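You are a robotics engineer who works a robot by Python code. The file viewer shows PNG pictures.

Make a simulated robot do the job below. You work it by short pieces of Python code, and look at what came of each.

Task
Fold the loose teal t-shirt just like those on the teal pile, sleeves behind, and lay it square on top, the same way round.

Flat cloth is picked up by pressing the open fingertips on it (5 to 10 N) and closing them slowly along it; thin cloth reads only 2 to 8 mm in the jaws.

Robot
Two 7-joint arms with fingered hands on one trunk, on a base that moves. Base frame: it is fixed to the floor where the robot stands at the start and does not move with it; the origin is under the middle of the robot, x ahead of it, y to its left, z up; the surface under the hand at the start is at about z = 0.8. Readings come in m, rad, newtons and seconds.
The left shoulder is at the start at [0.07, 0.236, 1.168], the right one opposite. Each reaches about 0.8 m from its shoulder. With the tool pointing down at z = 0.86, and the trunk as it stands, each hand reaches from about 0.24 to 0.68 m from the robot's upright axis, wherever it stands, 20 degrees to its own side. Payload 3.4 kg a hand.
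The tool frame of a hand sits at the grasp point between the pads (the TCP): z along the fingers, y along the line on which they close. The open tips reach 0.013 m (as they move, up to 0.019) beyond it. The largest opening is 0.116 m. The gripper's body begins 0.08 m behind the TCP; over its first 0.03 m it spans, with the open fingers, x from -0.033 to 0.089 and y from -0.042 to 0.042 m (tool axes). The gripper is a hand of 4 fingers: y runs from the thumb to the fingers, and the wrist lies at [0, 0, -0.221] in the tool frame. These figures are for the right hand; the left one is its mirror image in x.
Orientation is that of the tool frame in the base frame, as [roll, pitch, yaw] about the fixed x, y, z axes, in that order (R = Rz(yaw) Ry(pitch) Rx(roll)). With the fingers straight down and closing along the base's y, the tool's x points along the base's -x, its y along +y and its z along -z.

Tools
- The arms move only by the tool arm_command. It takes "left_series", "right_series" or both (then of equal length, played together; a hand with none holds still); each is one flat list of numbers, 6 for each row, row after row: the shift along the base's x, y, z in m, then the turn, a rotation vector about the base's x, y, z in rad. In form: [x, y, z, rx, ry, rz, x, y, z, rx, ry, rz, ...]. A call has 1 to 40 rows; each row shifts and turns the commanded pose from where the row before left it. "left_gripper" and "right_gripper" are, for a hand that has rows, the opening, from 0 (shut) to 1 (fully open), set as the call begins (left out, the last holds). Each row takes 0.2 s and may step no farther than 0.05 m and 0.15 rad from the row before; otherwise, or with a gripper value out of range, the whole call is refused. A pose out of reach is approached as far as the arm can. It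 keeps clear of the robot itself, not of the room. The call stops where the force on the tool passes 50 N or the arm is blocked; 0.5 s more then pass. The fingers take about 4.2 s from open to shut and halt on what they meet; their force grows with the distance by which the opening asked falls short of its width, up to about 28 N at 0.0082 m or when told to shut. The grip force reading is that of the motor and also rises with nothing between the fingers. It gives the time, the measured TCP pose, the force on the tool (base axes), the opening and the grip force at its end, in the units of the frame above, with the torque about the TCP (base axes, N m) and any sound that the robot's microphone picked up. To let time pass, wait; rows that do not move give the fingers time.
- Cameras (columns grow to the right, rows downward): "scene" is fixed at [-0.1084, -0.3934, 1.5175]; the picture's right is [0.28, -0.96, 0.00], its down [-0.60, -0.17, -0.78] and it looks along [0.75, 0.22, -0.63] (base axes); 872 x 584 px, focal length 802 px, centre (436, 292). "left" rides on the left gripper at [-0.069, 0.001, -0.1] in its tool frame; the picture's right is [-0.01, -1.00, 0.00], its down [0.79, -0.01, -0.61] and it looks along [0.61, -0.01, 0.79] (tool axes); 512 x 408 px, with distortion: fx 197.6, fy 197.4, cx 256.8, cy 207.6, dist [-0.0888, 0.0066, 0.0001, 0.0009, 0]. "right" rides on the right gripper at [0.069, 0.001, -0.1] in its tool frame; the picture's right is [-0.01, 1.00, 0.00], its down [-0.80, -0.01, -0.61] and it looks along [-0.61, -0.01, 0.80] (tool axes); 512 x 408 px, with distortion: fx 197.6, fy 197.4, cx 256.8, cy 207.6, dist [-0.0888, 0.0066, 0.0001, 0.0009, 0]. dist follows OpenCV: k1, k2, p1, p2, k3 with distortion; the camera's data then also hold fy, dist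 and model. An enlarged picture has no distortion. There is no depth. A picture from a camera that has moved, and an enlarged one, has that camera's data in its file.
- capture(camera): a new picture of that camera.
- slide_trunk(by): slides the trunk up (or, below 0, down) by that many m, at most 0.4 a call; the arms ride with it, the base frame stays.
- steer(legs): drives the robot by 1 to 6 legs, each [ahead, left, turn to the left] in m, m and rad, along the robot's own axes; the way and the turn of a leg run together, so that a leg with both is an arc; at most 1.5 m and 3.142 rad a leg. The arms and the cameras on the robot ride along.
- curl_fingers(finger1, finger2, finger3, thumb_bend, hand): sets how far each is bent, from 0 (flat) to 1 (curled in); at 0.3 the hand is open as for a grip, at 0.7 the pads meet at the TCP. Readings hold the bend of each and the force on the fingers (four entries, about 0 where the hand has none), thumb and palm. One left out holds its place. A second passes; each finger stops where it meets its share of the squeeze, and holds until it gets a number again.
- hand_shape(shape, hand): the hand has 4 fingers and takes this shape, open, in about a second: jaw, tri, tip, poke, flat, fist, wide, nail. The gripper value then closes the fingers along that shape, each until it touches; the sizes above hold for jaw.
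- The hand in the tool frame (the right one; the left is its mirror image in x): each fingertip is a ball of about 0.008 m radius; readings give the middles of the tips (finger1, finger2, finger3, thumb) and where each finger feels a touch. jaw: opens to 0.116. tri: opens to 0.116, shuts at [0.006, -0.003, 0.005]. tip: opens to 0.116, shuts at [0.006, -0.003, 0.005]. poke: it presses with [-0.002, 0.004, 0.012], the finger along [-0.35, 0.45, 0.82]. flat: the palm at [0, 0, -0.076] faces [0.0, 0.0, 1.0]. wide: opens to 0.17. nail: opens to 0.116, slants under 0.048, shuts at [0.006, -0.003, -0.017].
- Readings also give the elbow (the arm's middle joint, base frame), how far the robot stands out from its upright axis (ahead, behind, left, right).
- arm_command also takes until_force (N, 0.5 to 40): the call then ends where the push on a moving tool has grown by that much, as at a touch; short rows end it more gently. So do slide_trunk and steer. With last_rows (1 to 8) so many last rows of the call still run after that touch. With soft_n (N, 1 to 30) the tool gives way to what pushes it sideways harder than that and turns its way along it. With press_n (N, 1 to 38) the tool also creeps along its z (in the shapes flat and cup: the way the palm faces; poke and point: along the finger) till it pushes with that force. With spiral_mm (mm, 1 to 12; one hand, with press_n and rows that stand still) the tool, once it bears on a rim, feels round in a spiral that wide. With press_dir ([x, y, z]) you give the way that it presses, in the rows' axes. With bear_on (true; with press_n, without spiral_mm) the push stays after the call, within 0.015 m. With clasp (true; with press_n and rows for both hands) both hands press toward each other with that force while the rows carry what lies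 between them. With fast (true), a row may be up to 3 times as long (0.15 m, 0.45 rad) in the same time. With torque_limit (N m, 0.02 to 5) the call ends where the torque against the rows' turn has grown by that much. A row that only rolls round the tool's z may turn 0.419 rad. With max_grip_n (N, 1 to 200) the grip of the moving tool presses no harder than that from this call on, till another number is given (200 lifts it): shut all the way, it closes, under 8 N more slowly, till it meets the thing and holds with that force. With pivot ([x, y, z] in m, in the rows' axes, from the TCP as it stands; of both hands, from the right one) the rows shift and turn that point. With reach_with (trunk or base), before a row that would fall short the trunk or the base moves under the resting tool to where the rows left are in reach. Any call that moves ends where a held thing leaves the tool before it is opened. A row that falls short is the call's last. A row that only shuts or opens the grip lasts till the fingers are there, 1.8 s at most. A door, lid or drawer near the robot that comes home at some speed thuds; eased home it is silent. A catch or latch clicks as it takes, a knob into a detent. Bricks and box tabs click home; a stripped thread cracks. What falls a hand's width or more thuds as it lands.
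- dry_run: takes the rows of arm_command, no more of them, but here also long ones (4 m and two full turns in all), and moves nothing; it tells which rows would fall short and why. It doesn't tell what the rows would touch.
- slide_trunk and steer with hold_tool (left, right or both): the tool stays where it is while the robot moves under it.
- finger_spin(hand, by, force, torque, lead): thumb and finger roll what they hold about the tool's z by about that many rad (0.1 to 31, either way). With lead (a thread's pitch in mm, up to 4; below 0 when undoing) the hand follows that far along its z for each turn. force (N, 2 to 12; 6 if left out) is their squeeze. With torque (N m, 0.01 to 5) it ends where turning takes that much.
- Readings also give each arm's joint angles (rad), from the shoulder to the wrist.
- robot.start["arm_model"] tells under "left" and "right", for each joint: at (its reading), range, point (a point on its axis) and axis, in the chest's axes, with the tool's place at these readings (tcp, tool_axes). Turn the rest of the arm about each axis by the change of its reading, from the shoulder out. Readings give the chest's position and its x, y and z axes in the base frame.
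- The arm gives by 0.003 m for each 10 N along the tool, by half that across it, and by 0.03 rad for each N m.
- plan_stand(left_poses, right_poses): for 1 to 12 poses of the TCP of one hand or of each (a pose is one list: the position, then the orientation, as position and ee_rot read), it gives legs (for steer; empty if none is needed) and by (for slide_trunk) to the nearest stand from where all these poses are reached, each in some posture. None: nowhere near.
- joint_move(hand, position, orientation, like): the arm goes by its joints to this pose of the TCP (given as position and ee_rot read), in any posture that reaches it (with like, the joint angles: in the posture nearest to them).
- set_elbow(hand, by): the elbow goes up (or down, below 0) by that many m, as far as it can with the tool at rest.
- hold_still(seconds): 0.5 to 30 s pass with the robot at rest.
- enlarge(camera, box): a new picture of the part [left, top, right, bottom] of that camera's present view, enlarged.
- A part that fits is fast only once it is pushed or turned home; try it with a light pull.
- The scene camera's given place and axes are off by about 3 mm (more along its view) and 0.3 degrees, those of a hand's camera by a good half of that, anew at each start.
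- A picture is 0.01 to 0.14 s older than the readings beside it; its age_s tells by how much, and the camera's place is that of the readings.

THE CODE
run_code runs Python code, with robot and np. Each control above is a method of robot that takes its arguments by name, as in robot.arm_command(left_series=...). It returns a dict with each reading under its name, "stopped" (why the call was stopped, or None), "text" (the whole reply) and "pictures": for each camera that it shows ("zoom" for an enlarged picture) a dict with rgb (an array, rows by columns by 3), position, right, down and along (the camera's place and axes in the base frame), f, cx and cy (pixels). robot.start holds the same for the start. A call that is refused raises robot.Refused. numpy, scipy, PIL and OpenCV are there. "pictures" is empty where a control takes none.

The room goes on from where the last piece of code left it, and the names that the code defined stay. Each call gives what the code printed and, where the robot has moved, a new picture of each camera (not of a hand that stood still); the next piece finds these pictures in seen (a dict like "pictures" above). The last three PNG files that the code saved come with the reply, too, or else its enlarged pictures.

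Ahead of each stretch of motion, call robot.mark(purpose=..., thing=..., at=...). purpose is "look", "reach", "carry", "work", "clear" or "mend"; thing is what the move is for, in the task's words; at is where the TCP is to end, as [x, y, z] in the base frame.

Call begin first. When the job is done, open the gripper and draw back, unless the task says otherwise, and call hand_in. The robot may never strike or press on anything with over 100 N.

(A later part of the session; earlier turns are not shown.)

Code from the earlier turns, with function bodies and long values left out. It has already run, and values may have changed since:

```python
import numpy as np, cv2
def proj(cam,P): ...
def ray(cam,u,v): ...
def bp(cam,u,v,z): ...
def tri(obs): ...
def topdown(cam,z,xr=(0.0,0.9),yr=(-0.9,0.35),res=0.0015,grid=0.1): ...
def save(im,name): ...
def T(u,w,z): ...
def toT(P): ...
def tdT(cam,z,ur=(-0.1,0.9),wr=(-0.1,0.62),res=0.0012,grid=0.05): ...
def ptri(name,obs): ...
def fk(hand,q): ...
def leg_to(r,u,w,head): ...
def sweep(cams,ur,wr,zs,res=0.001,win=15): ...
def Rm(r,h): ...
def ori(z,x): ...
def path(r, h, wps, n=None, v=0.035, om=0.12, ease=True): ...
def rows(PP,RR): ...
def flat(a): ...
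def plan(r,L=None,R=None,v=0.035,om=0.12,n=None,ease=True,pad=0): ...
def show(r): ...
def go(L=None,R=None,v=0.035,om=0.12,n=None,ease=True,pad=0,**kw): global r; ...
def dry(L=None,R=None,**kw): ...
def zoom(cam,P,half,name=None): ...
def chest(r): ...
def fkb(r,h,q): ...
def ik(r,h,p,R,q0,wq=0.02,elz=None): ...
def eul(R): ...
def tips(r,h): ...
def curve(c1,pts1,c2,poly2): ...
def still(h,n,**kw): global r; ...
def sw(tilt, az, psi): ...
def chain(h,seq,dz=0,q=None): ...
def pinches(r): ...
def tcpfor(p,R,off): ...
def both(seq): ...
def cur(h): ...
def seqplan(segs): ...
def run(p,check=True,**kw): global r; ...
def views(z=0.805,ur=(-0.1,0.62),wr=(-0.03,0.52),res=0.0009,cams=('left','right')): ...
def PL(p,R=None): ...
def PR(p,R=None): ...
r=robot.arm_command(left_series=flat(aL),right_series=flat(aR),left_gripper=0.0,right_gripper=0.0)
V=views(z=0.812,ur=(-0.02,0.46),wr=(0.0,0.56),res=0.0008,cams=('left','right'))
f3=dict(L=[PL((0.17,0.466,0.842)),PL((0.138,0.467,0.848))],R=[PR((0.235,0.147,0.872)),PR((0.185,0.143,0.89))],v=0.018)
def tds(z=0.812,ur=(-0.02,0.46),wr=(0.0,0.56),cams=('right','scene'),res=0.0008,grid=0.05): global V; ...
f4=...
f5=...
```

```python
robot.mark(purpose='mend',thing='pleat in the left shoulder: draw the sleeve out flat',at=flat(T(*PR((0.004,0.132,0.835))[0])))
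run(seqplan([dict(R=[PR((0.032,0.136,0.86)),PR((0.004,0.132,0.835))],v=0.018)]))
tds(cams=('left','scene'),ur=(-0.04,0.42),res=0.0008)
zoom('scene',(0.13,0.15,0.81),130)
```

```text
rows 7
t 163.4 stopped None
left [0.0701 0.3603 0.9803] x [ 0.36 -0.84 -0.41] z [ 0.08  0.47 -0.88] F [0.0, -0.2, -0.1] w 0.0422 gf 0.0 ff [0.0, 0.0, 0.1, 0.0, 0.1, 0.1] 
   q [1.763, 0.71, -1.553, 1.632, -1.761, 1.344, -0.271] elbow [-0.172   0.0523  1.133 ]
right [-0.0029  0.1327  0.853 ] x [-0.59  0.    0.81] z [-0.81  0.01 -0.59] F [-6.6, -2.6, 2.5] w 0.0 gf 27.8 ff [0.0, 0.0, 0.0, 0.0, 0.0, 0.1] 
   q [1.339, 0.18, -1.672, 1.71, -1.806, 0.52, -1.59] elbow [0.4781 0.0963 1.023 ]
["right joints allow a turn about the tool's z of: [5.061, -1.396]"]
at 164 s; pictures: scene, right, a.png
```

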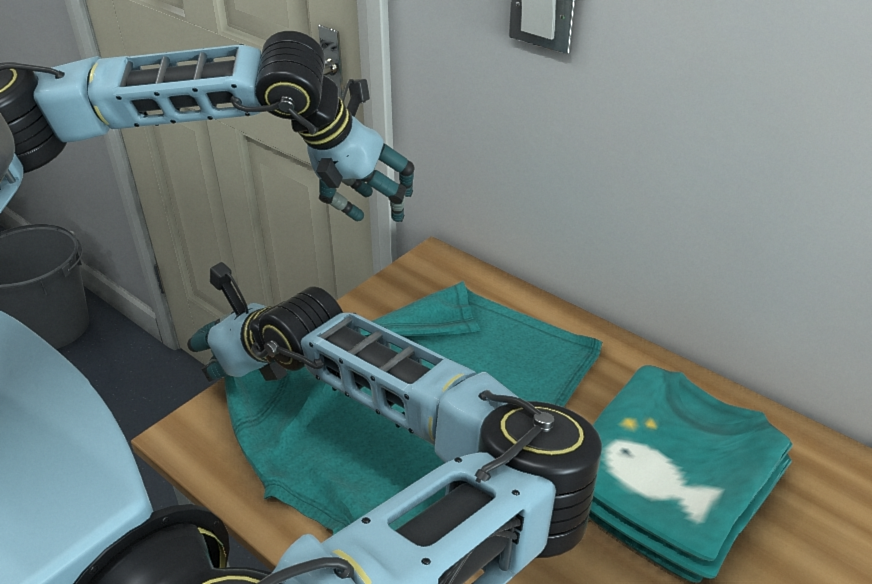

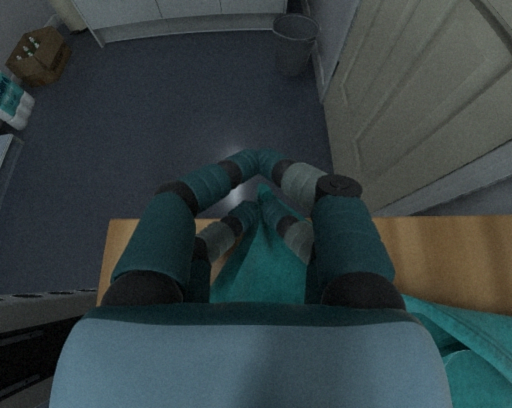

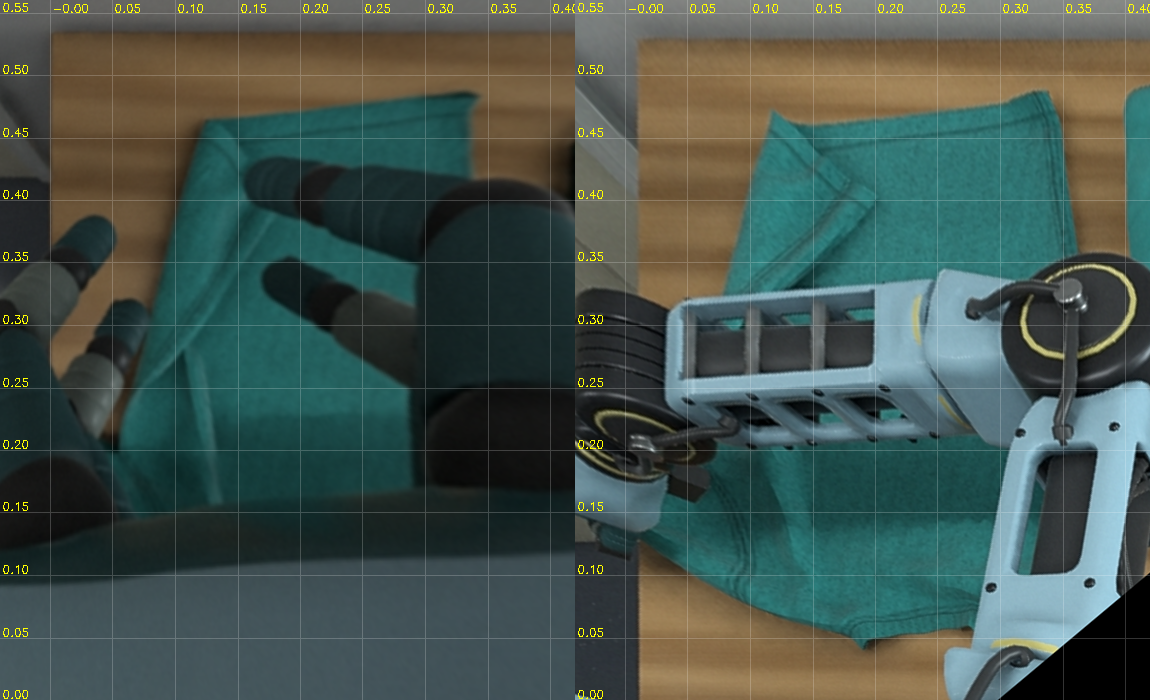

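```python
RL2=sw(28,50,-130)
k=np.array([0.168,0.388,0.812])
robot.mark(purpose='mend',thing='left hem corner: take it again',at=flat(T(*PL(k,RL2)[0])))
run(seqplan([dict(L=[PL(k+[-0.012,-0.014,0.055],RL2)],v=0.03)]),left_gripper=0.32)
z=zoom('left',(0.17,0.39,0.815),110,'k_l'); zs=zoom('scene',(0.17,0.39,0.815),90,'k_s')
save(np.hstack([tdT(z,0.816,(0.08,0.26),(0.3,0.5),0.0004,0.02),tdT(zs,0.816,(0.08,0.26),(0.3,0.5),0.0004,0.02)]),'a.png')
```

```text
rows 11
t 167.1 stopped None
left [0.1654 0.3856 0.88  ] x [-0.57 -0.67 -0.47] z [ 0.31  0.35 -0.88] F [1.6, 1.3, 1.7] w 0.036 gf 0.1 ff [0.0, 0.0, 0.0, 0.1, 0.0, 0.1] 
   q [1.552, 0.478, -1.578, 1.349, -1.672, 1.07, -1.379] elbow [-0.1157  0.0857  1.084 ]
right [-0.0026  0.1329  0.8531] x [-0.59  0.    0.81] z [-0.81  0.01 -0.59] F [-6.0, -2.4, 2.2] w 0.0 gf 28.1 ff [0.1, 0.0, 0.0, 0.1, 0.1, 0.0] 
   q [1.339, 0.18, -1.672, 1.712, -1.808, 0.52, -1.588] elbow [0.4781 0.0963 1.023 ]
["left joints allow a turn about the tool's z of: [1.571, -4.363]"]
at 167 s; pictures: scene, left, a.png
```

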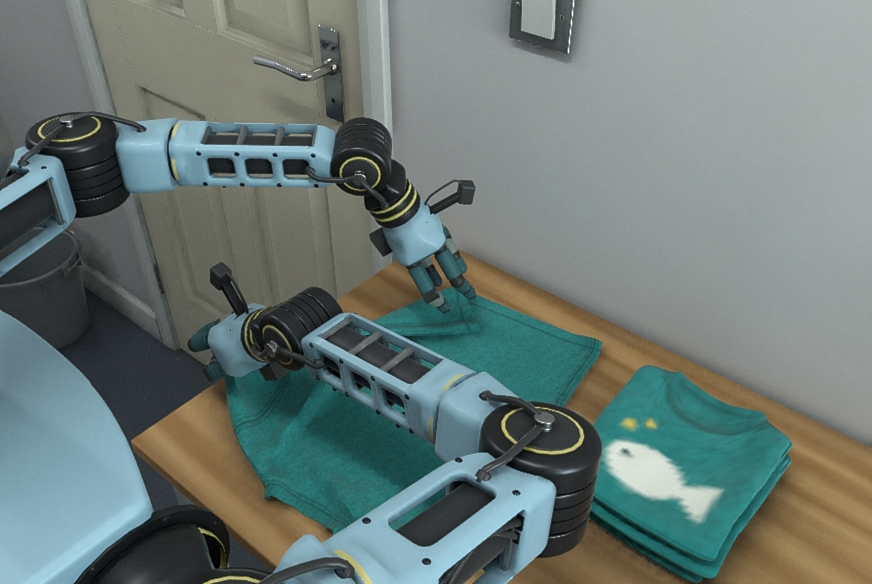

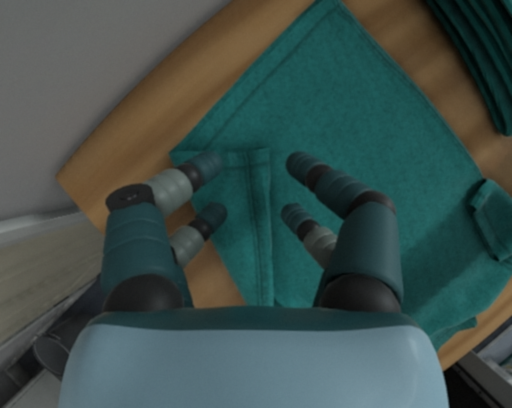

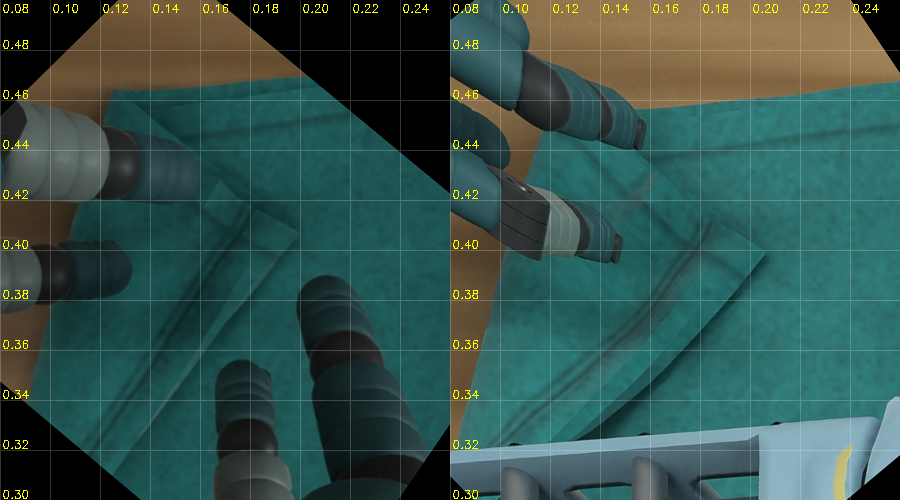

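```python
k=np.array([0.162,0.402,0.8125])
run(plan(r,[PL(k+[0,0,0.015],RL2),PL(k,RL2)],None,v=0.014,pad=1))
print(tips(r,'left'))
zoom('left',k,90)
```

```text
rows 8
t 172.3 stopped None
left [0.1714 0.4129 0.8264] x [-0.57 -0.68 -0.47] z [ 0.3   0.36 -0.88] F [1.7, 1.3, 1.8] w 0.036 gf 0.1 ff [0.1, 0.0, 0.0, 0.0, 0.1, 0.0] 
   q [1.457, 0.36, -1.599, 1.131, -1.689, 0.977, -1.473] elbow [-0.0848  0.0949  1.0581]
right [-0.0025  0.1329  0.8532] x [-0.59  0.    0.81] z [-0.81  0.01 -0.59] F [-6.5, -2.6, 2.0] w 0.0 gf 28.1 ff [0.0, 0.0, 0.1, 0.0, 0.1, 0.0] 
   q [1.339, 0.18, -1.672, 1.712, -1.808, 0.52, -1.588] elbow [0.4781 0.0963 1.023 ]
["left joints allow a turn about the tool's z of: [1.396, -4.538]"]
[[0.1635 0.4439 0.8312]
 [0.1412 0.4186 0.8137]
 [0.1818 0.3857 0.812 ]
 [0.2036 0.4109 0.8305]]
at 172 s; pictures: scene, left, 301_zoom.png
```

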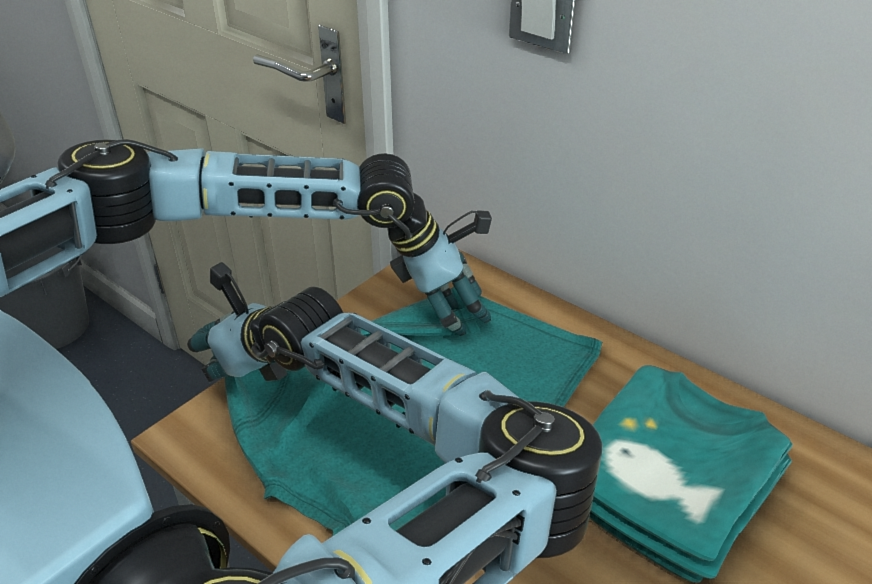

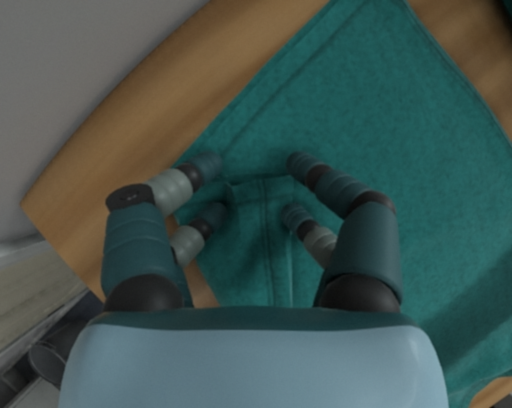

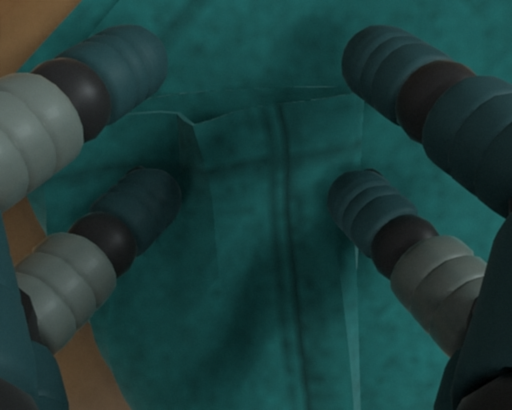

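```python
a=np.zeros((8,6)); a[0,2]=-0.0022
r=robot.arm_command(left_series=flat(a),left_gripper=0.0); show(r); print(tips(r,'left'))
zoom('left',k,80); zoom('scene',k,70)
```

```text
t 177.6 stopped None
left [0.1714 0.4125 0.8257] x [-0.57 -0.68 -0.47] z [ 0.29  0.36 -0.88] F [2.0, 1.2, 6.6] w 0.0 gf 27.8 ff [0.0, 0.1, 0.0, 0.0, 0.1, 0.0] 
   q [1.456, 0.358, -1.6, 1.127, -1.689, 0.977, -1.473] elbow [-0.0835  0.0944  1.058 ]
right [-0.0025  0.1326  0.8532] x [-0.59  0.    0.81] z [-0.81  0.   -0.59] F [-6.4, -2.7, 3.1] w 0.0 gf 27.5 ff [0.0, 0.0, 0.0, 0.1, 0.0, 0.1] 
   q [1.339, 0.18, -1.672, 1.71, -1.805, 0.52, -1.592] elbow [0.4781 0.0963 1.023 ]
["left joints allow a turn about the tool's z of: [1.396, -4.538]"]
[[0.1781 0.4327 0.8291]
 [0.1545 0.4084 0.813 ]
 [0.1674 0.3978 0.8131]
 [0.1862 0.425  0.829 ]]
at 178 s; pictures: scene, left, 305_zoom.png, 307_zoom.png
```

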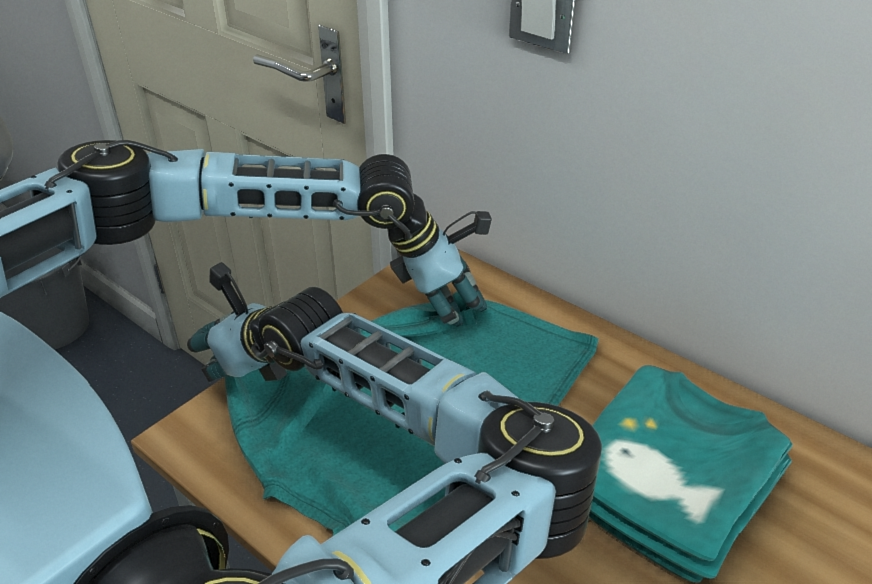

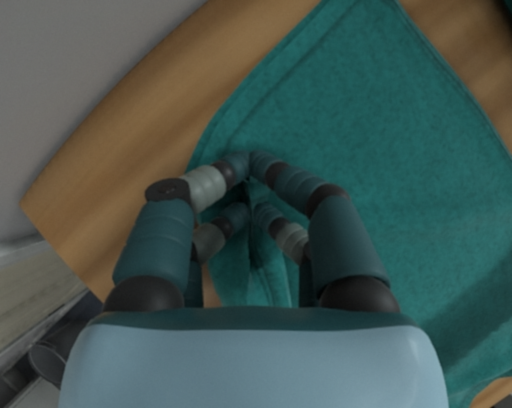

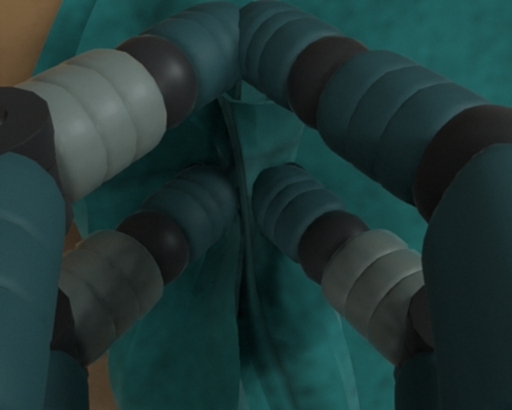

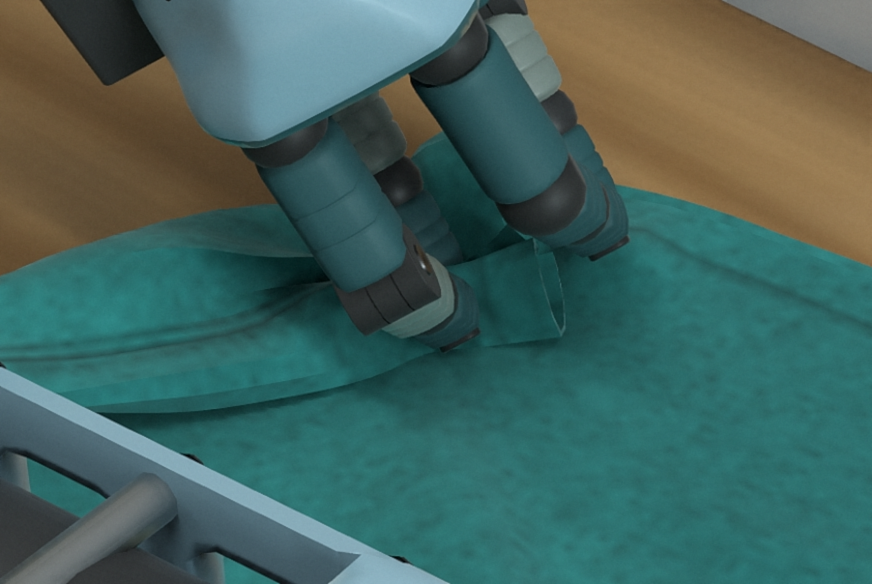

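```python
run(plan(r,[PL((0.147,0.405,0.848),RL2)],None,v=0.015))
zoom('scene',(0.15,0.4,0.82),90); zoom('left',(0.15,0.4,0.82),130)
```

```text
rows 4
t 182.4 stopped None
left [0.1563 0.417  0.8586] x [-0.56 -0.68 -0.47] z [ 0.3   0.36 -0.88] F [1.3, 1.0, 0.1] w 0.0 gf 27.8 ff [0.0, 0.0, 0.0, 0.1, 0.0, 0.1] 
   q [1.503, 0.407, -1.567, 1.159, -1.655, 1.03, -1.501] elbow [-0.0966  0.0919  1.071 ]
right [-0.0025  0.1329  0.8532] x [-0.59  0.    0.81] z [-0.81  0.   -0.59] F [-6.6, -2.6, 2.0] w 0.0 gf 28.0 ff [0.0, 0.1, 0.1, 0.0, 0.1, 0.0] 
   q [1.339, 0.18, -1.672, 1.712, -1.806, 0.52, -1.588] elbow [0.4781 0.0963 1.023 ]
["left joints allow a turn about the tool's z of: [1.396, -4.538]"]
at 183 s; pictures: scene, left, 312_zoom.png, 314_zoom.png
```

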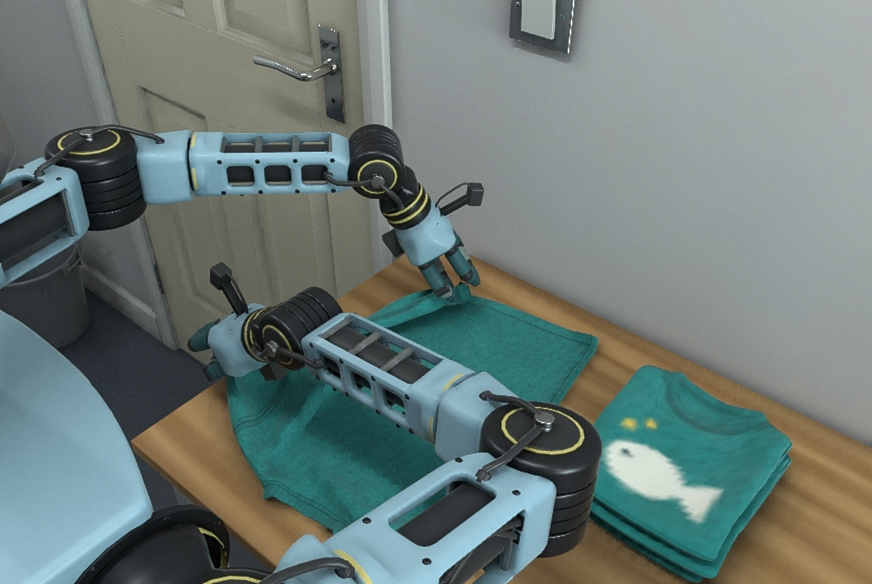

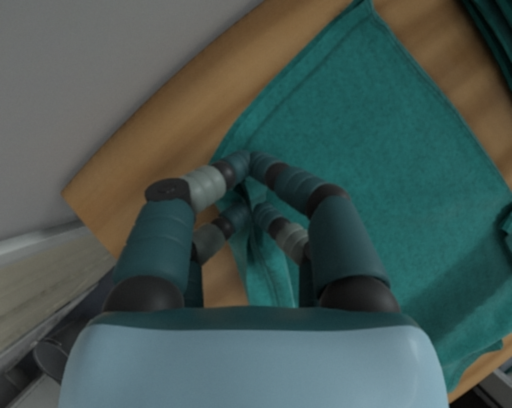

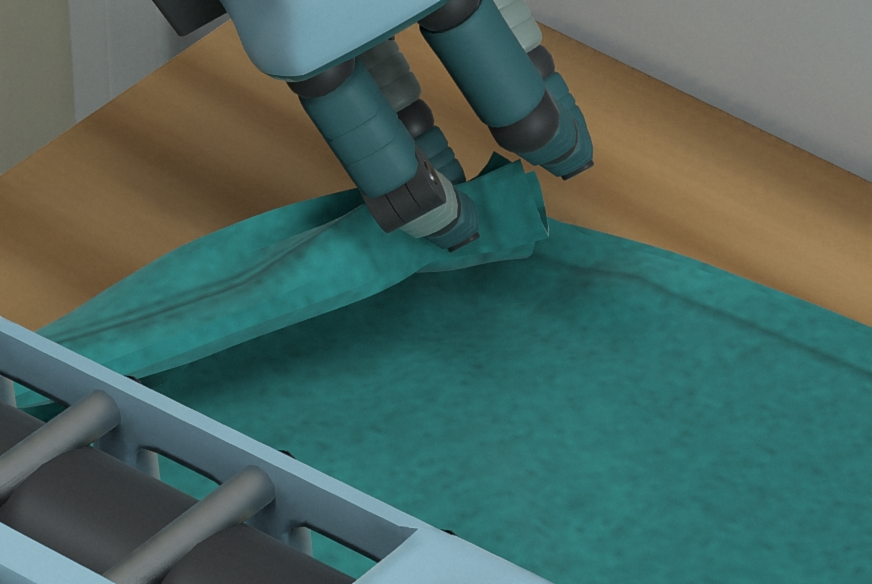

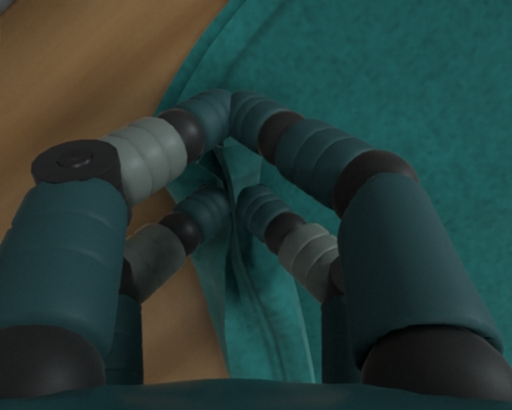

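```python
RLf=sw(31,95,-85)
robot.mark(purpose='mend',thing='left side of the loose teal t-shirt: spread it flat again',at=flat(T(*PL((0.048,0.44,0.826))[0])))
run(plan(r,[PL((0.105,0.422,0.852),sw(29,70,-110)),PL((0.068,0.435,0.84),sw(30,88,-92)),PL((0.048,0.44,0.826))],None,v=0.018))
tds(z=0.806,cams=('left','scene'),ur=(-0.04,0.42),res=0.0008)
```

```text
rows 10
t 186.1 stopped None
left [0.0487 0.4538 0.8395] x [ 0.07 -0.85 -0.51] z [-0.04  0.51 -0.86] F [-0.1, 0.3, 0.4] w 0.0 gf 28.0 ff [0.0, 0.0, 0.0, 0.0, 0.1, 0.0] 
   q [1.524, 0.463, -1.686, 1.155, -1.984, 1.065, -0.654] elbow [-0.1121  0.0873  1.074 ]
right [-0.0027  0.1329  0.8531] x [-0.59  0.    0.81] z [-0.81  0.01 -0.59] F [-6.3, -2.0, 3.3] w 0.0 gf 28.2 ff [0.0, 0.0, 0.1, 0.0, 0.0, 0.0] 
   q [1.339, 0.18, -1.672, 1.712, -1.808, 0.52, -1.588] elbow [0.4781 0.0963 1.023 ]
["left joints allow a turn about the tool's z of: [2.269, -3.84]"]
at 186 s; pictures: scene, left, a.png
```

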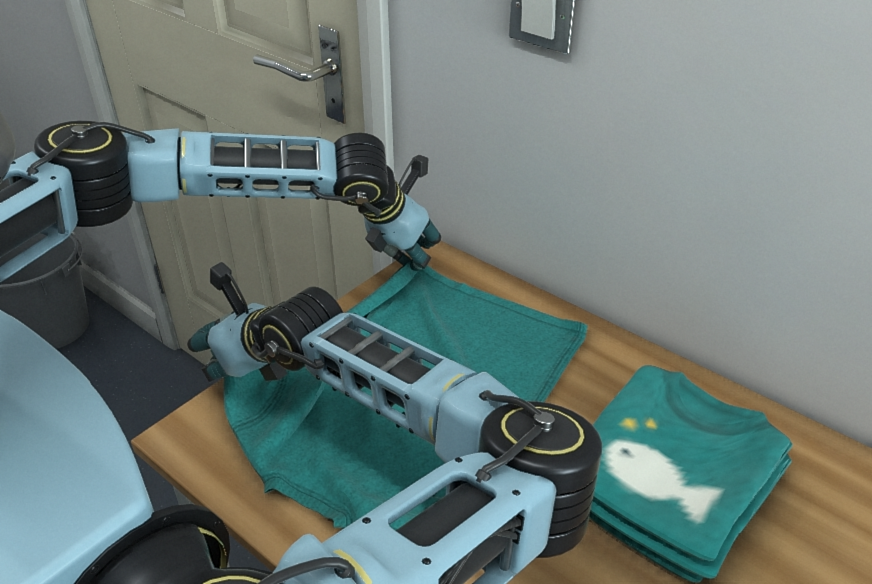

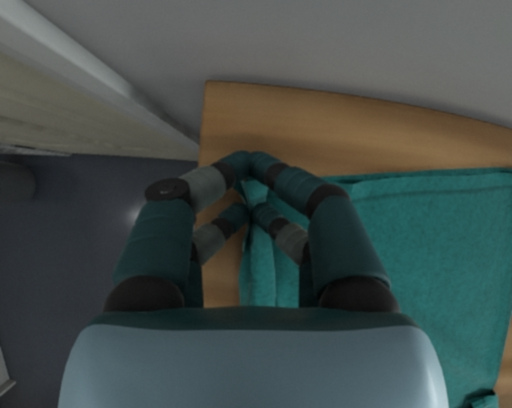

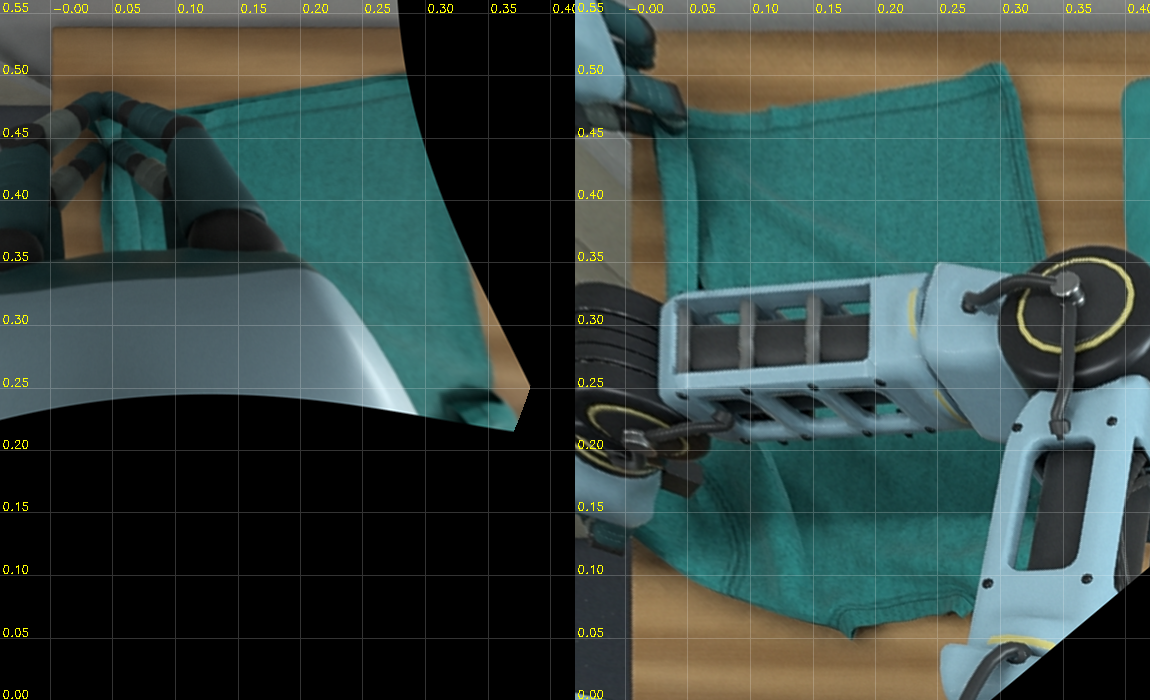

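```python
SC=np.array([0.224,0.058]); SA=np.radians(10.2)
def SP(lat,s,h): 
    a=np.array([-np.sin(SA),np.cos(SA)]); b=np.array([np.cos(SA),np.sin(SA)])
    return np.r_[SC+lat*b+s*a,0.804+h]
robot.mark(purpose='work',thing='loose teal t-shirt: fold its left side and sleeve onto the back',at=flat(T(*PR(SP(0.035,0.118,0.024))[0])))
s1=dict(L=[PL(SP(-0.105,0.406,0.034))],R=[PR(SP(-0.192,0.114,0.10)),PR(SP(-0.158,0.117,0.14))],v=0.028)
s2=dict(L=[PL(SP(-0.100,0.406,0.030)),PL(SP(-0.088,0.406,0.028)),PL(SP(-0.078,0.406,0.025))],R=[PR(SP(-0.135,0.118,0.116)),PR(SP(-0.07,0.118,0.098)),PR(SP(-0.015,0.118,0.068))],v=0.026)
run(seqplan([s1,s2]))
def overlay_tds(z=0.81,cams=('right','scene'),ur=(-0.02,0.44),wr=(0.0,0.56),res=0.0008,lats=(-0.088,0,0.088)):
    ims=[]
    for c in cams:
        im=tdT(robot.capture(camera=c)['pictures'][c],z,ur,wr,res,0.05)
        for lt in lats:
            a,b=SP(lt,-0.02,0),SP(lt,0.45,0)
            for t in np.linspace(0,1,40):
                q=a+(b-a)*t; cv2.circle(im,(int((q[0]-ur[0])/res),int((wr[1]-q[1])/res)),1,(255,60,60),-1)
        ims.append(im)
    save(np.hstack(ims),'a.png')
overlay_tds()
```

```text
rows 16
t 191.0 stopped None
left [0.0732 0.4579 0.8428] x [ 0.07 -0.85 -0.51] z [-0.05  0.51 -0.86] F [1.4, 1.2, -0.1] w 0.0 gf 27.9 ff [0.1, 0.0, 0.0, 0.0, 0.0, 0.0] 
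   q [1.536, 0.38, -1.707, 1.091, -1.967, 1.07, -0.63] elbow [-0.0902  0.0948  1.078 ]
right [0.1815 0.1709 0.8901] x [-0.59 -0.    0.81] z [-0.81 -0.   -0.59] F [-6.4, -2.5, 2.7] w 0.0 gf 28.0 ff [0.1, 0.0, 0.0, 0.1, 0.0, 0.0] 
   q [1.279, 0.801, -1.473, 2.012, -1.333, 0.7, -2.166] elbow [0.6339 0.0325 1.033 ]
["left joints allow a turn about the tool's z of: [2.269, -3.84]", "right joints allow a turn about the tool's z of: [6.283, -0.873]"]
at 191 s; pictures: scene, right, left, a.png
```

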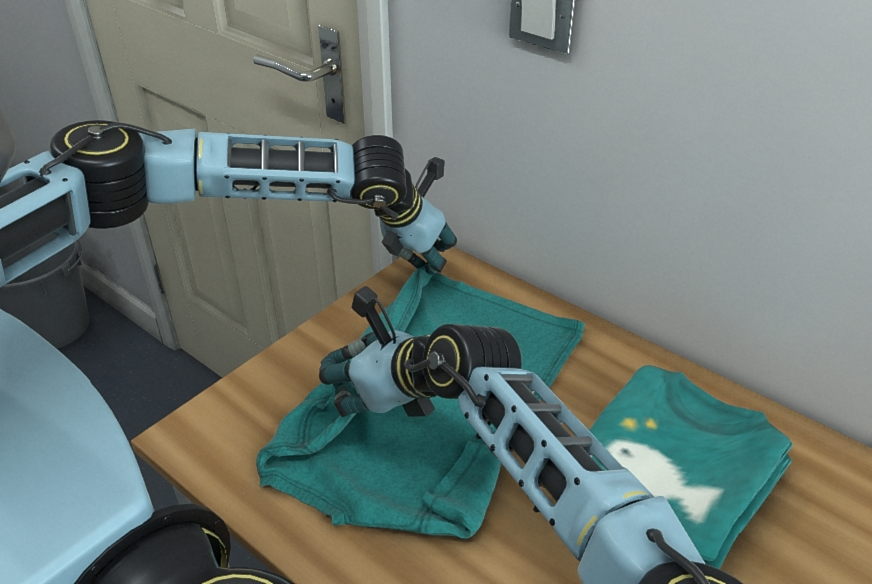

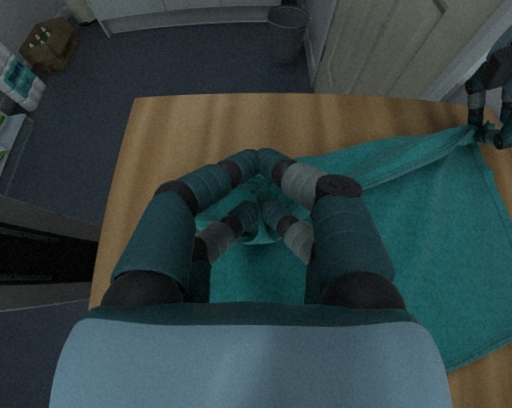

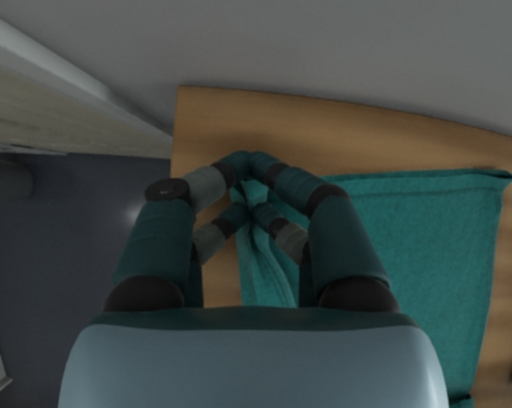

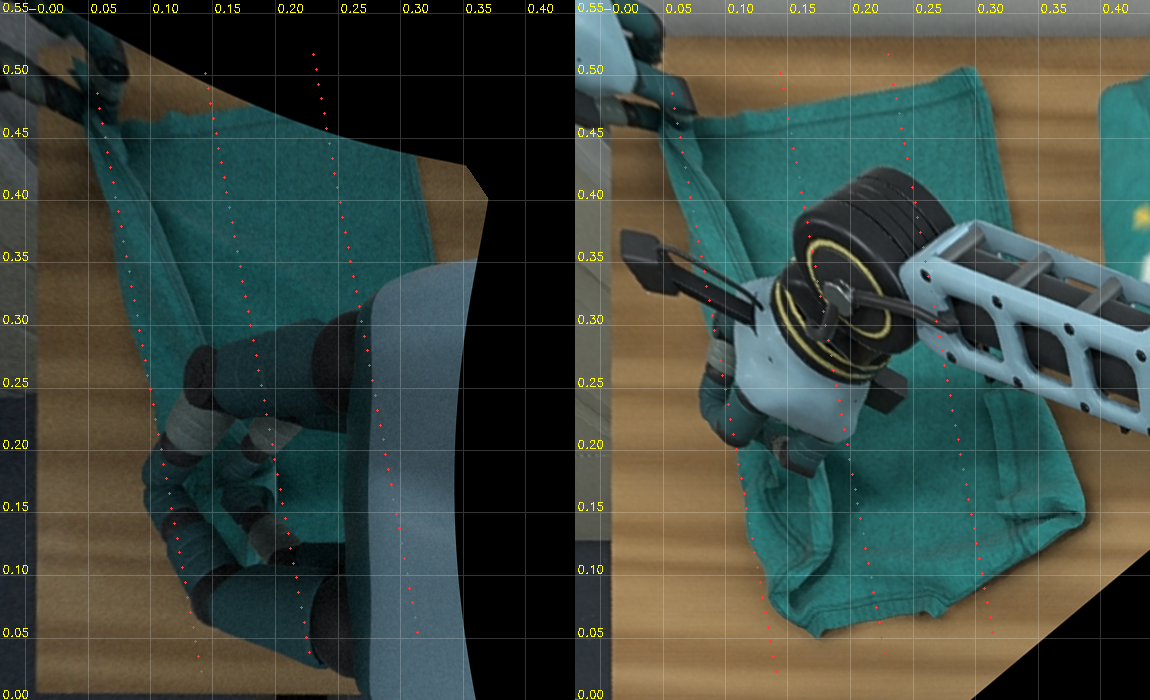

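```python
run(seqplan([dict(L=[PL(SP(-0.07,0.406,0.022)),PL(SP(-0.064,0.406,0.016))],R=[PR(SP(0.01,0.118,0.046)),PR(SP(0.024,0.117,0.022))],v=0.016)]))
overlay_tds()
```

```text
rows 6
t 195.8 stopped None
left [0.0881 0.4597 0.8336] x [ 0.08 -0.85 -0.52] z [-0.04  0.52 -0.86] F [0.9, -0.3, 1.1] w 0.0 gf 28.2 ff [0.1, 0.0, 0.0, 0.1, 0.1, 0.0] 
   q [1.518, 0.335, -1.709, 1.051, -1.979, 1.052, -0.614] elbow [-0.0784  0.0977  1.072 ]
right [0.2181 0.1773 0.8438] x [-0.59 -0.    0.81] z [-0.81 -0.   -0.59] F [-6.7, -2.8, 3.1] w 0.0 gf 27.6 ff [0.0, 0.0, 0.0, 0.1, 0.1, 0.1] 
   q [1.152, 0.885, -1.461, 1.967, -1.265, 0.693, -2.391] elbow [0.6506 0.0093 1.014 ]
["left joints allow a turn about the tool's z of: [2.443, -3.84]", "right joints allow a turn about the tool's z of: [6.283, -0.524]"]
at 196 s; pictures: scene, right, left, a.png
```

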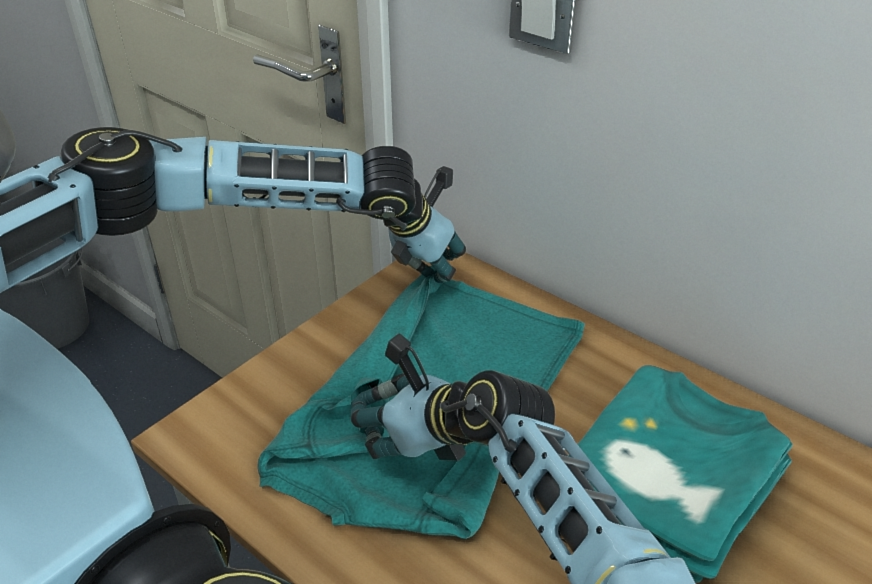

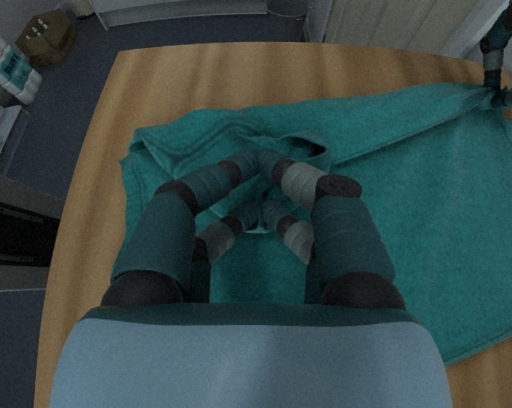

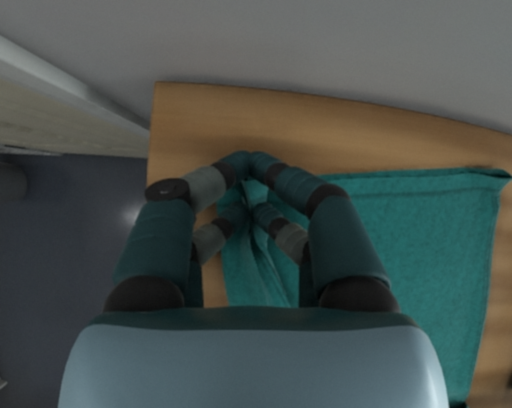

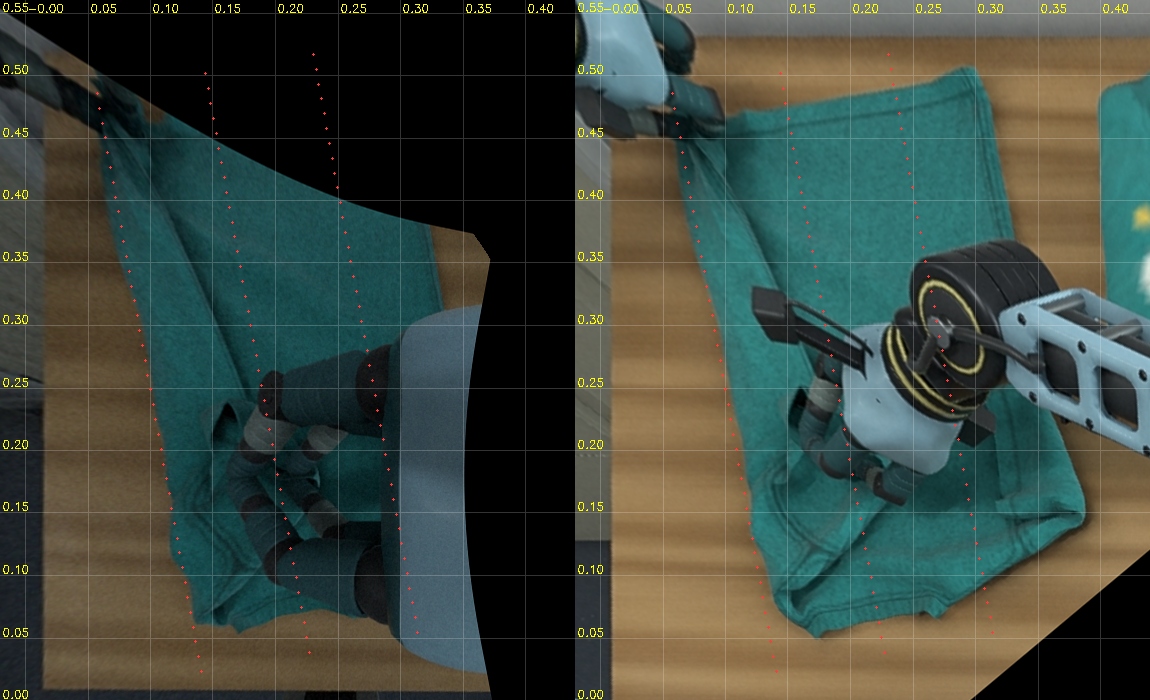

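```python
l,rt=cur('left'),cur('right')
RRh=sw(32,100,100); RLs=sw(50,10,10)
p=seqplan([dict(L=[(l+[0.002,0,0.002],None)],R=[(rt+[0.003,0,0.002],None)],n=4,ease=False),
           dict(L=[(l+[0.002,-0.005,0.05],None),((0.07,0.33,0.95),sw(36,60,-45)),((0.13,0.18,0.97),sw(46,15,5))],
                R=[(rt+[0.03,0.0,0.05],None),((0.31,0.32,0.95),sw(40,135,135)),((0.305,0.45,0.90),RRh)],v=0.035)])
robot.mark(purpose='reach',thing='right hem corner and right sleeve of the loose teal t-shirt',at=flat(T(0.30,0.49,0.825)))
run(p,left_gripper=0.33,right_gripper=0.3)
overlay_tds(cams=('left','right','scene'),res=0.0009)
```

```text
rows 27
t 203.8 stopped None
left [0.1301 0.1802 0.9695] x [0.7  0.02 0.71] z [ 0.7   0.19 -0.69] F [-1.0, -1.2, 1.1] w 0.0378 gf 0.0 ff [0.0, 0.0, 0.0, 0.0, 0.0, 0.1] 
   q [1.461, 1.216, -1.325, 2.225, -1.25, 0.944, 1.031] elbow [-0.2621 -0.0485  1.082 ]
right [0.3055 0.4502 0.8997] x [-0.14  0.84  0.53] z [-0.09  0.52 -0.85] F [-9.3, -3.7, 4.3] w 0.0353 gf 0.1 ff [0.1, 0.1, 0.0, 0.0, 0.0, 0.0] 
   q [1.578, 0.342, -1.578, 1.127, -1.904, 1.119, -0.876] elbow [0.5216 0.0968 1.09  ]
["left joints allow a turn about the tool's z of: [4.014, -1.92]", "right joints allow a turn about the tool's z of: [4.014, -2.094]"]
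at 204 s; pictures: scene, right, left, a.png
```

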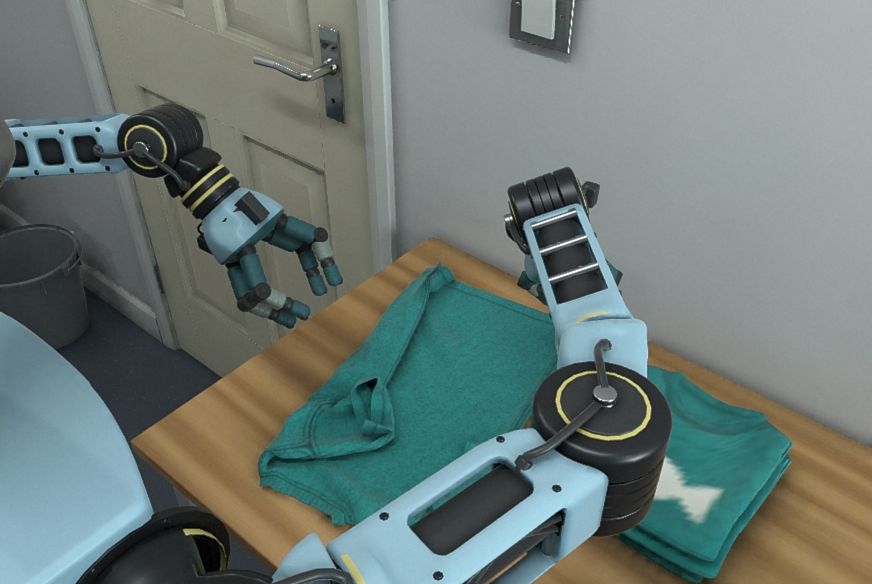

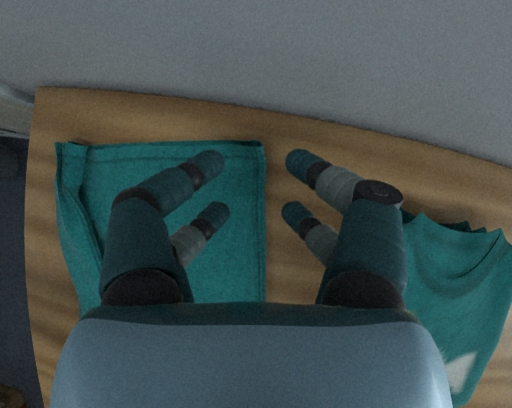

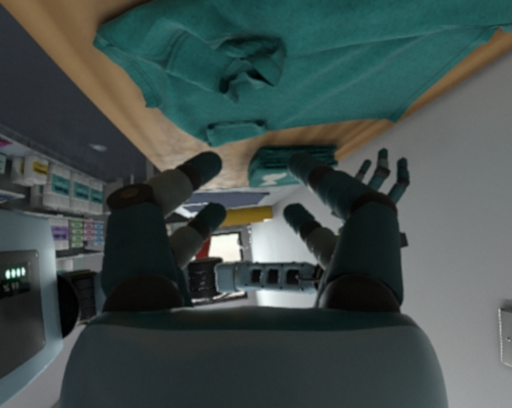

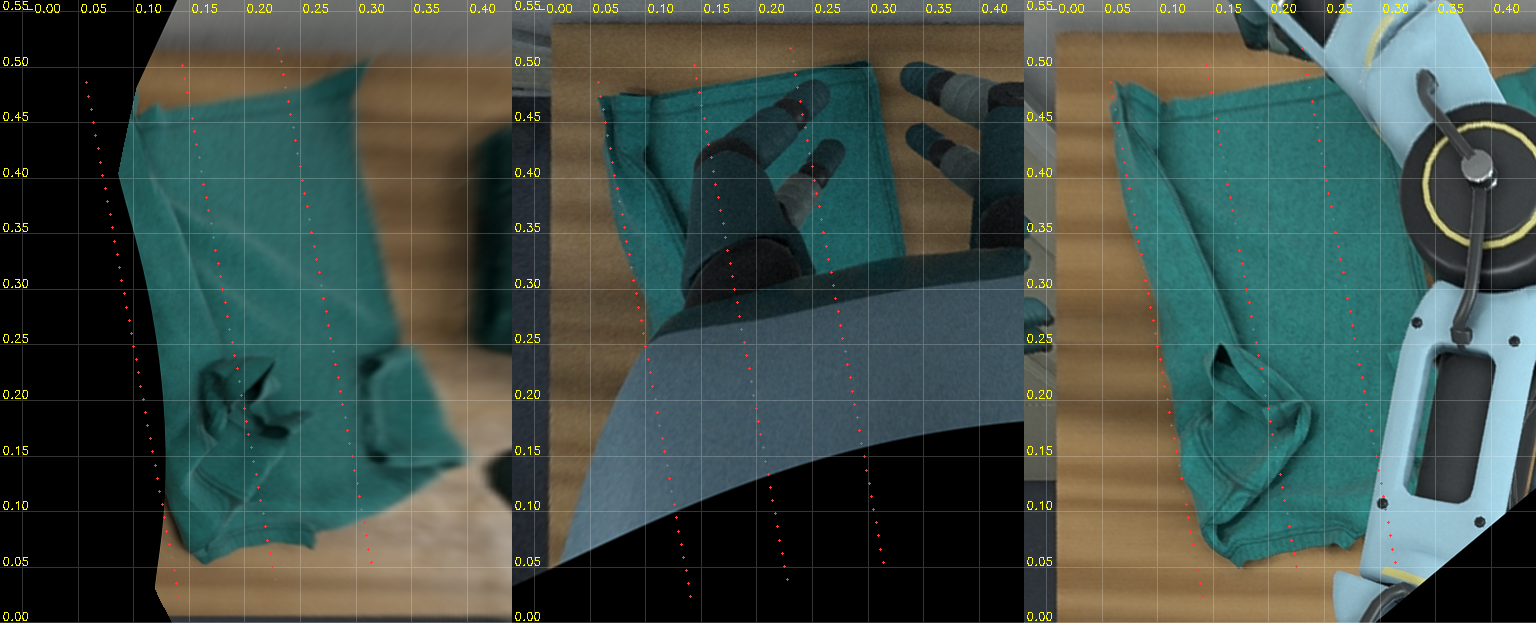

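```python
zoom('scene',(0.19,0.17,0.82),100,'ls_s4'); zoom('left',(0.21,0.18,0.82),100,'ls_l4'); zoom('right',(0.29,0.48,0.81),60,'rh_r4')
```

```text
at 204 s; pictures: 338_zoom.png, 340_zoom.png, 342_zoom.png
```

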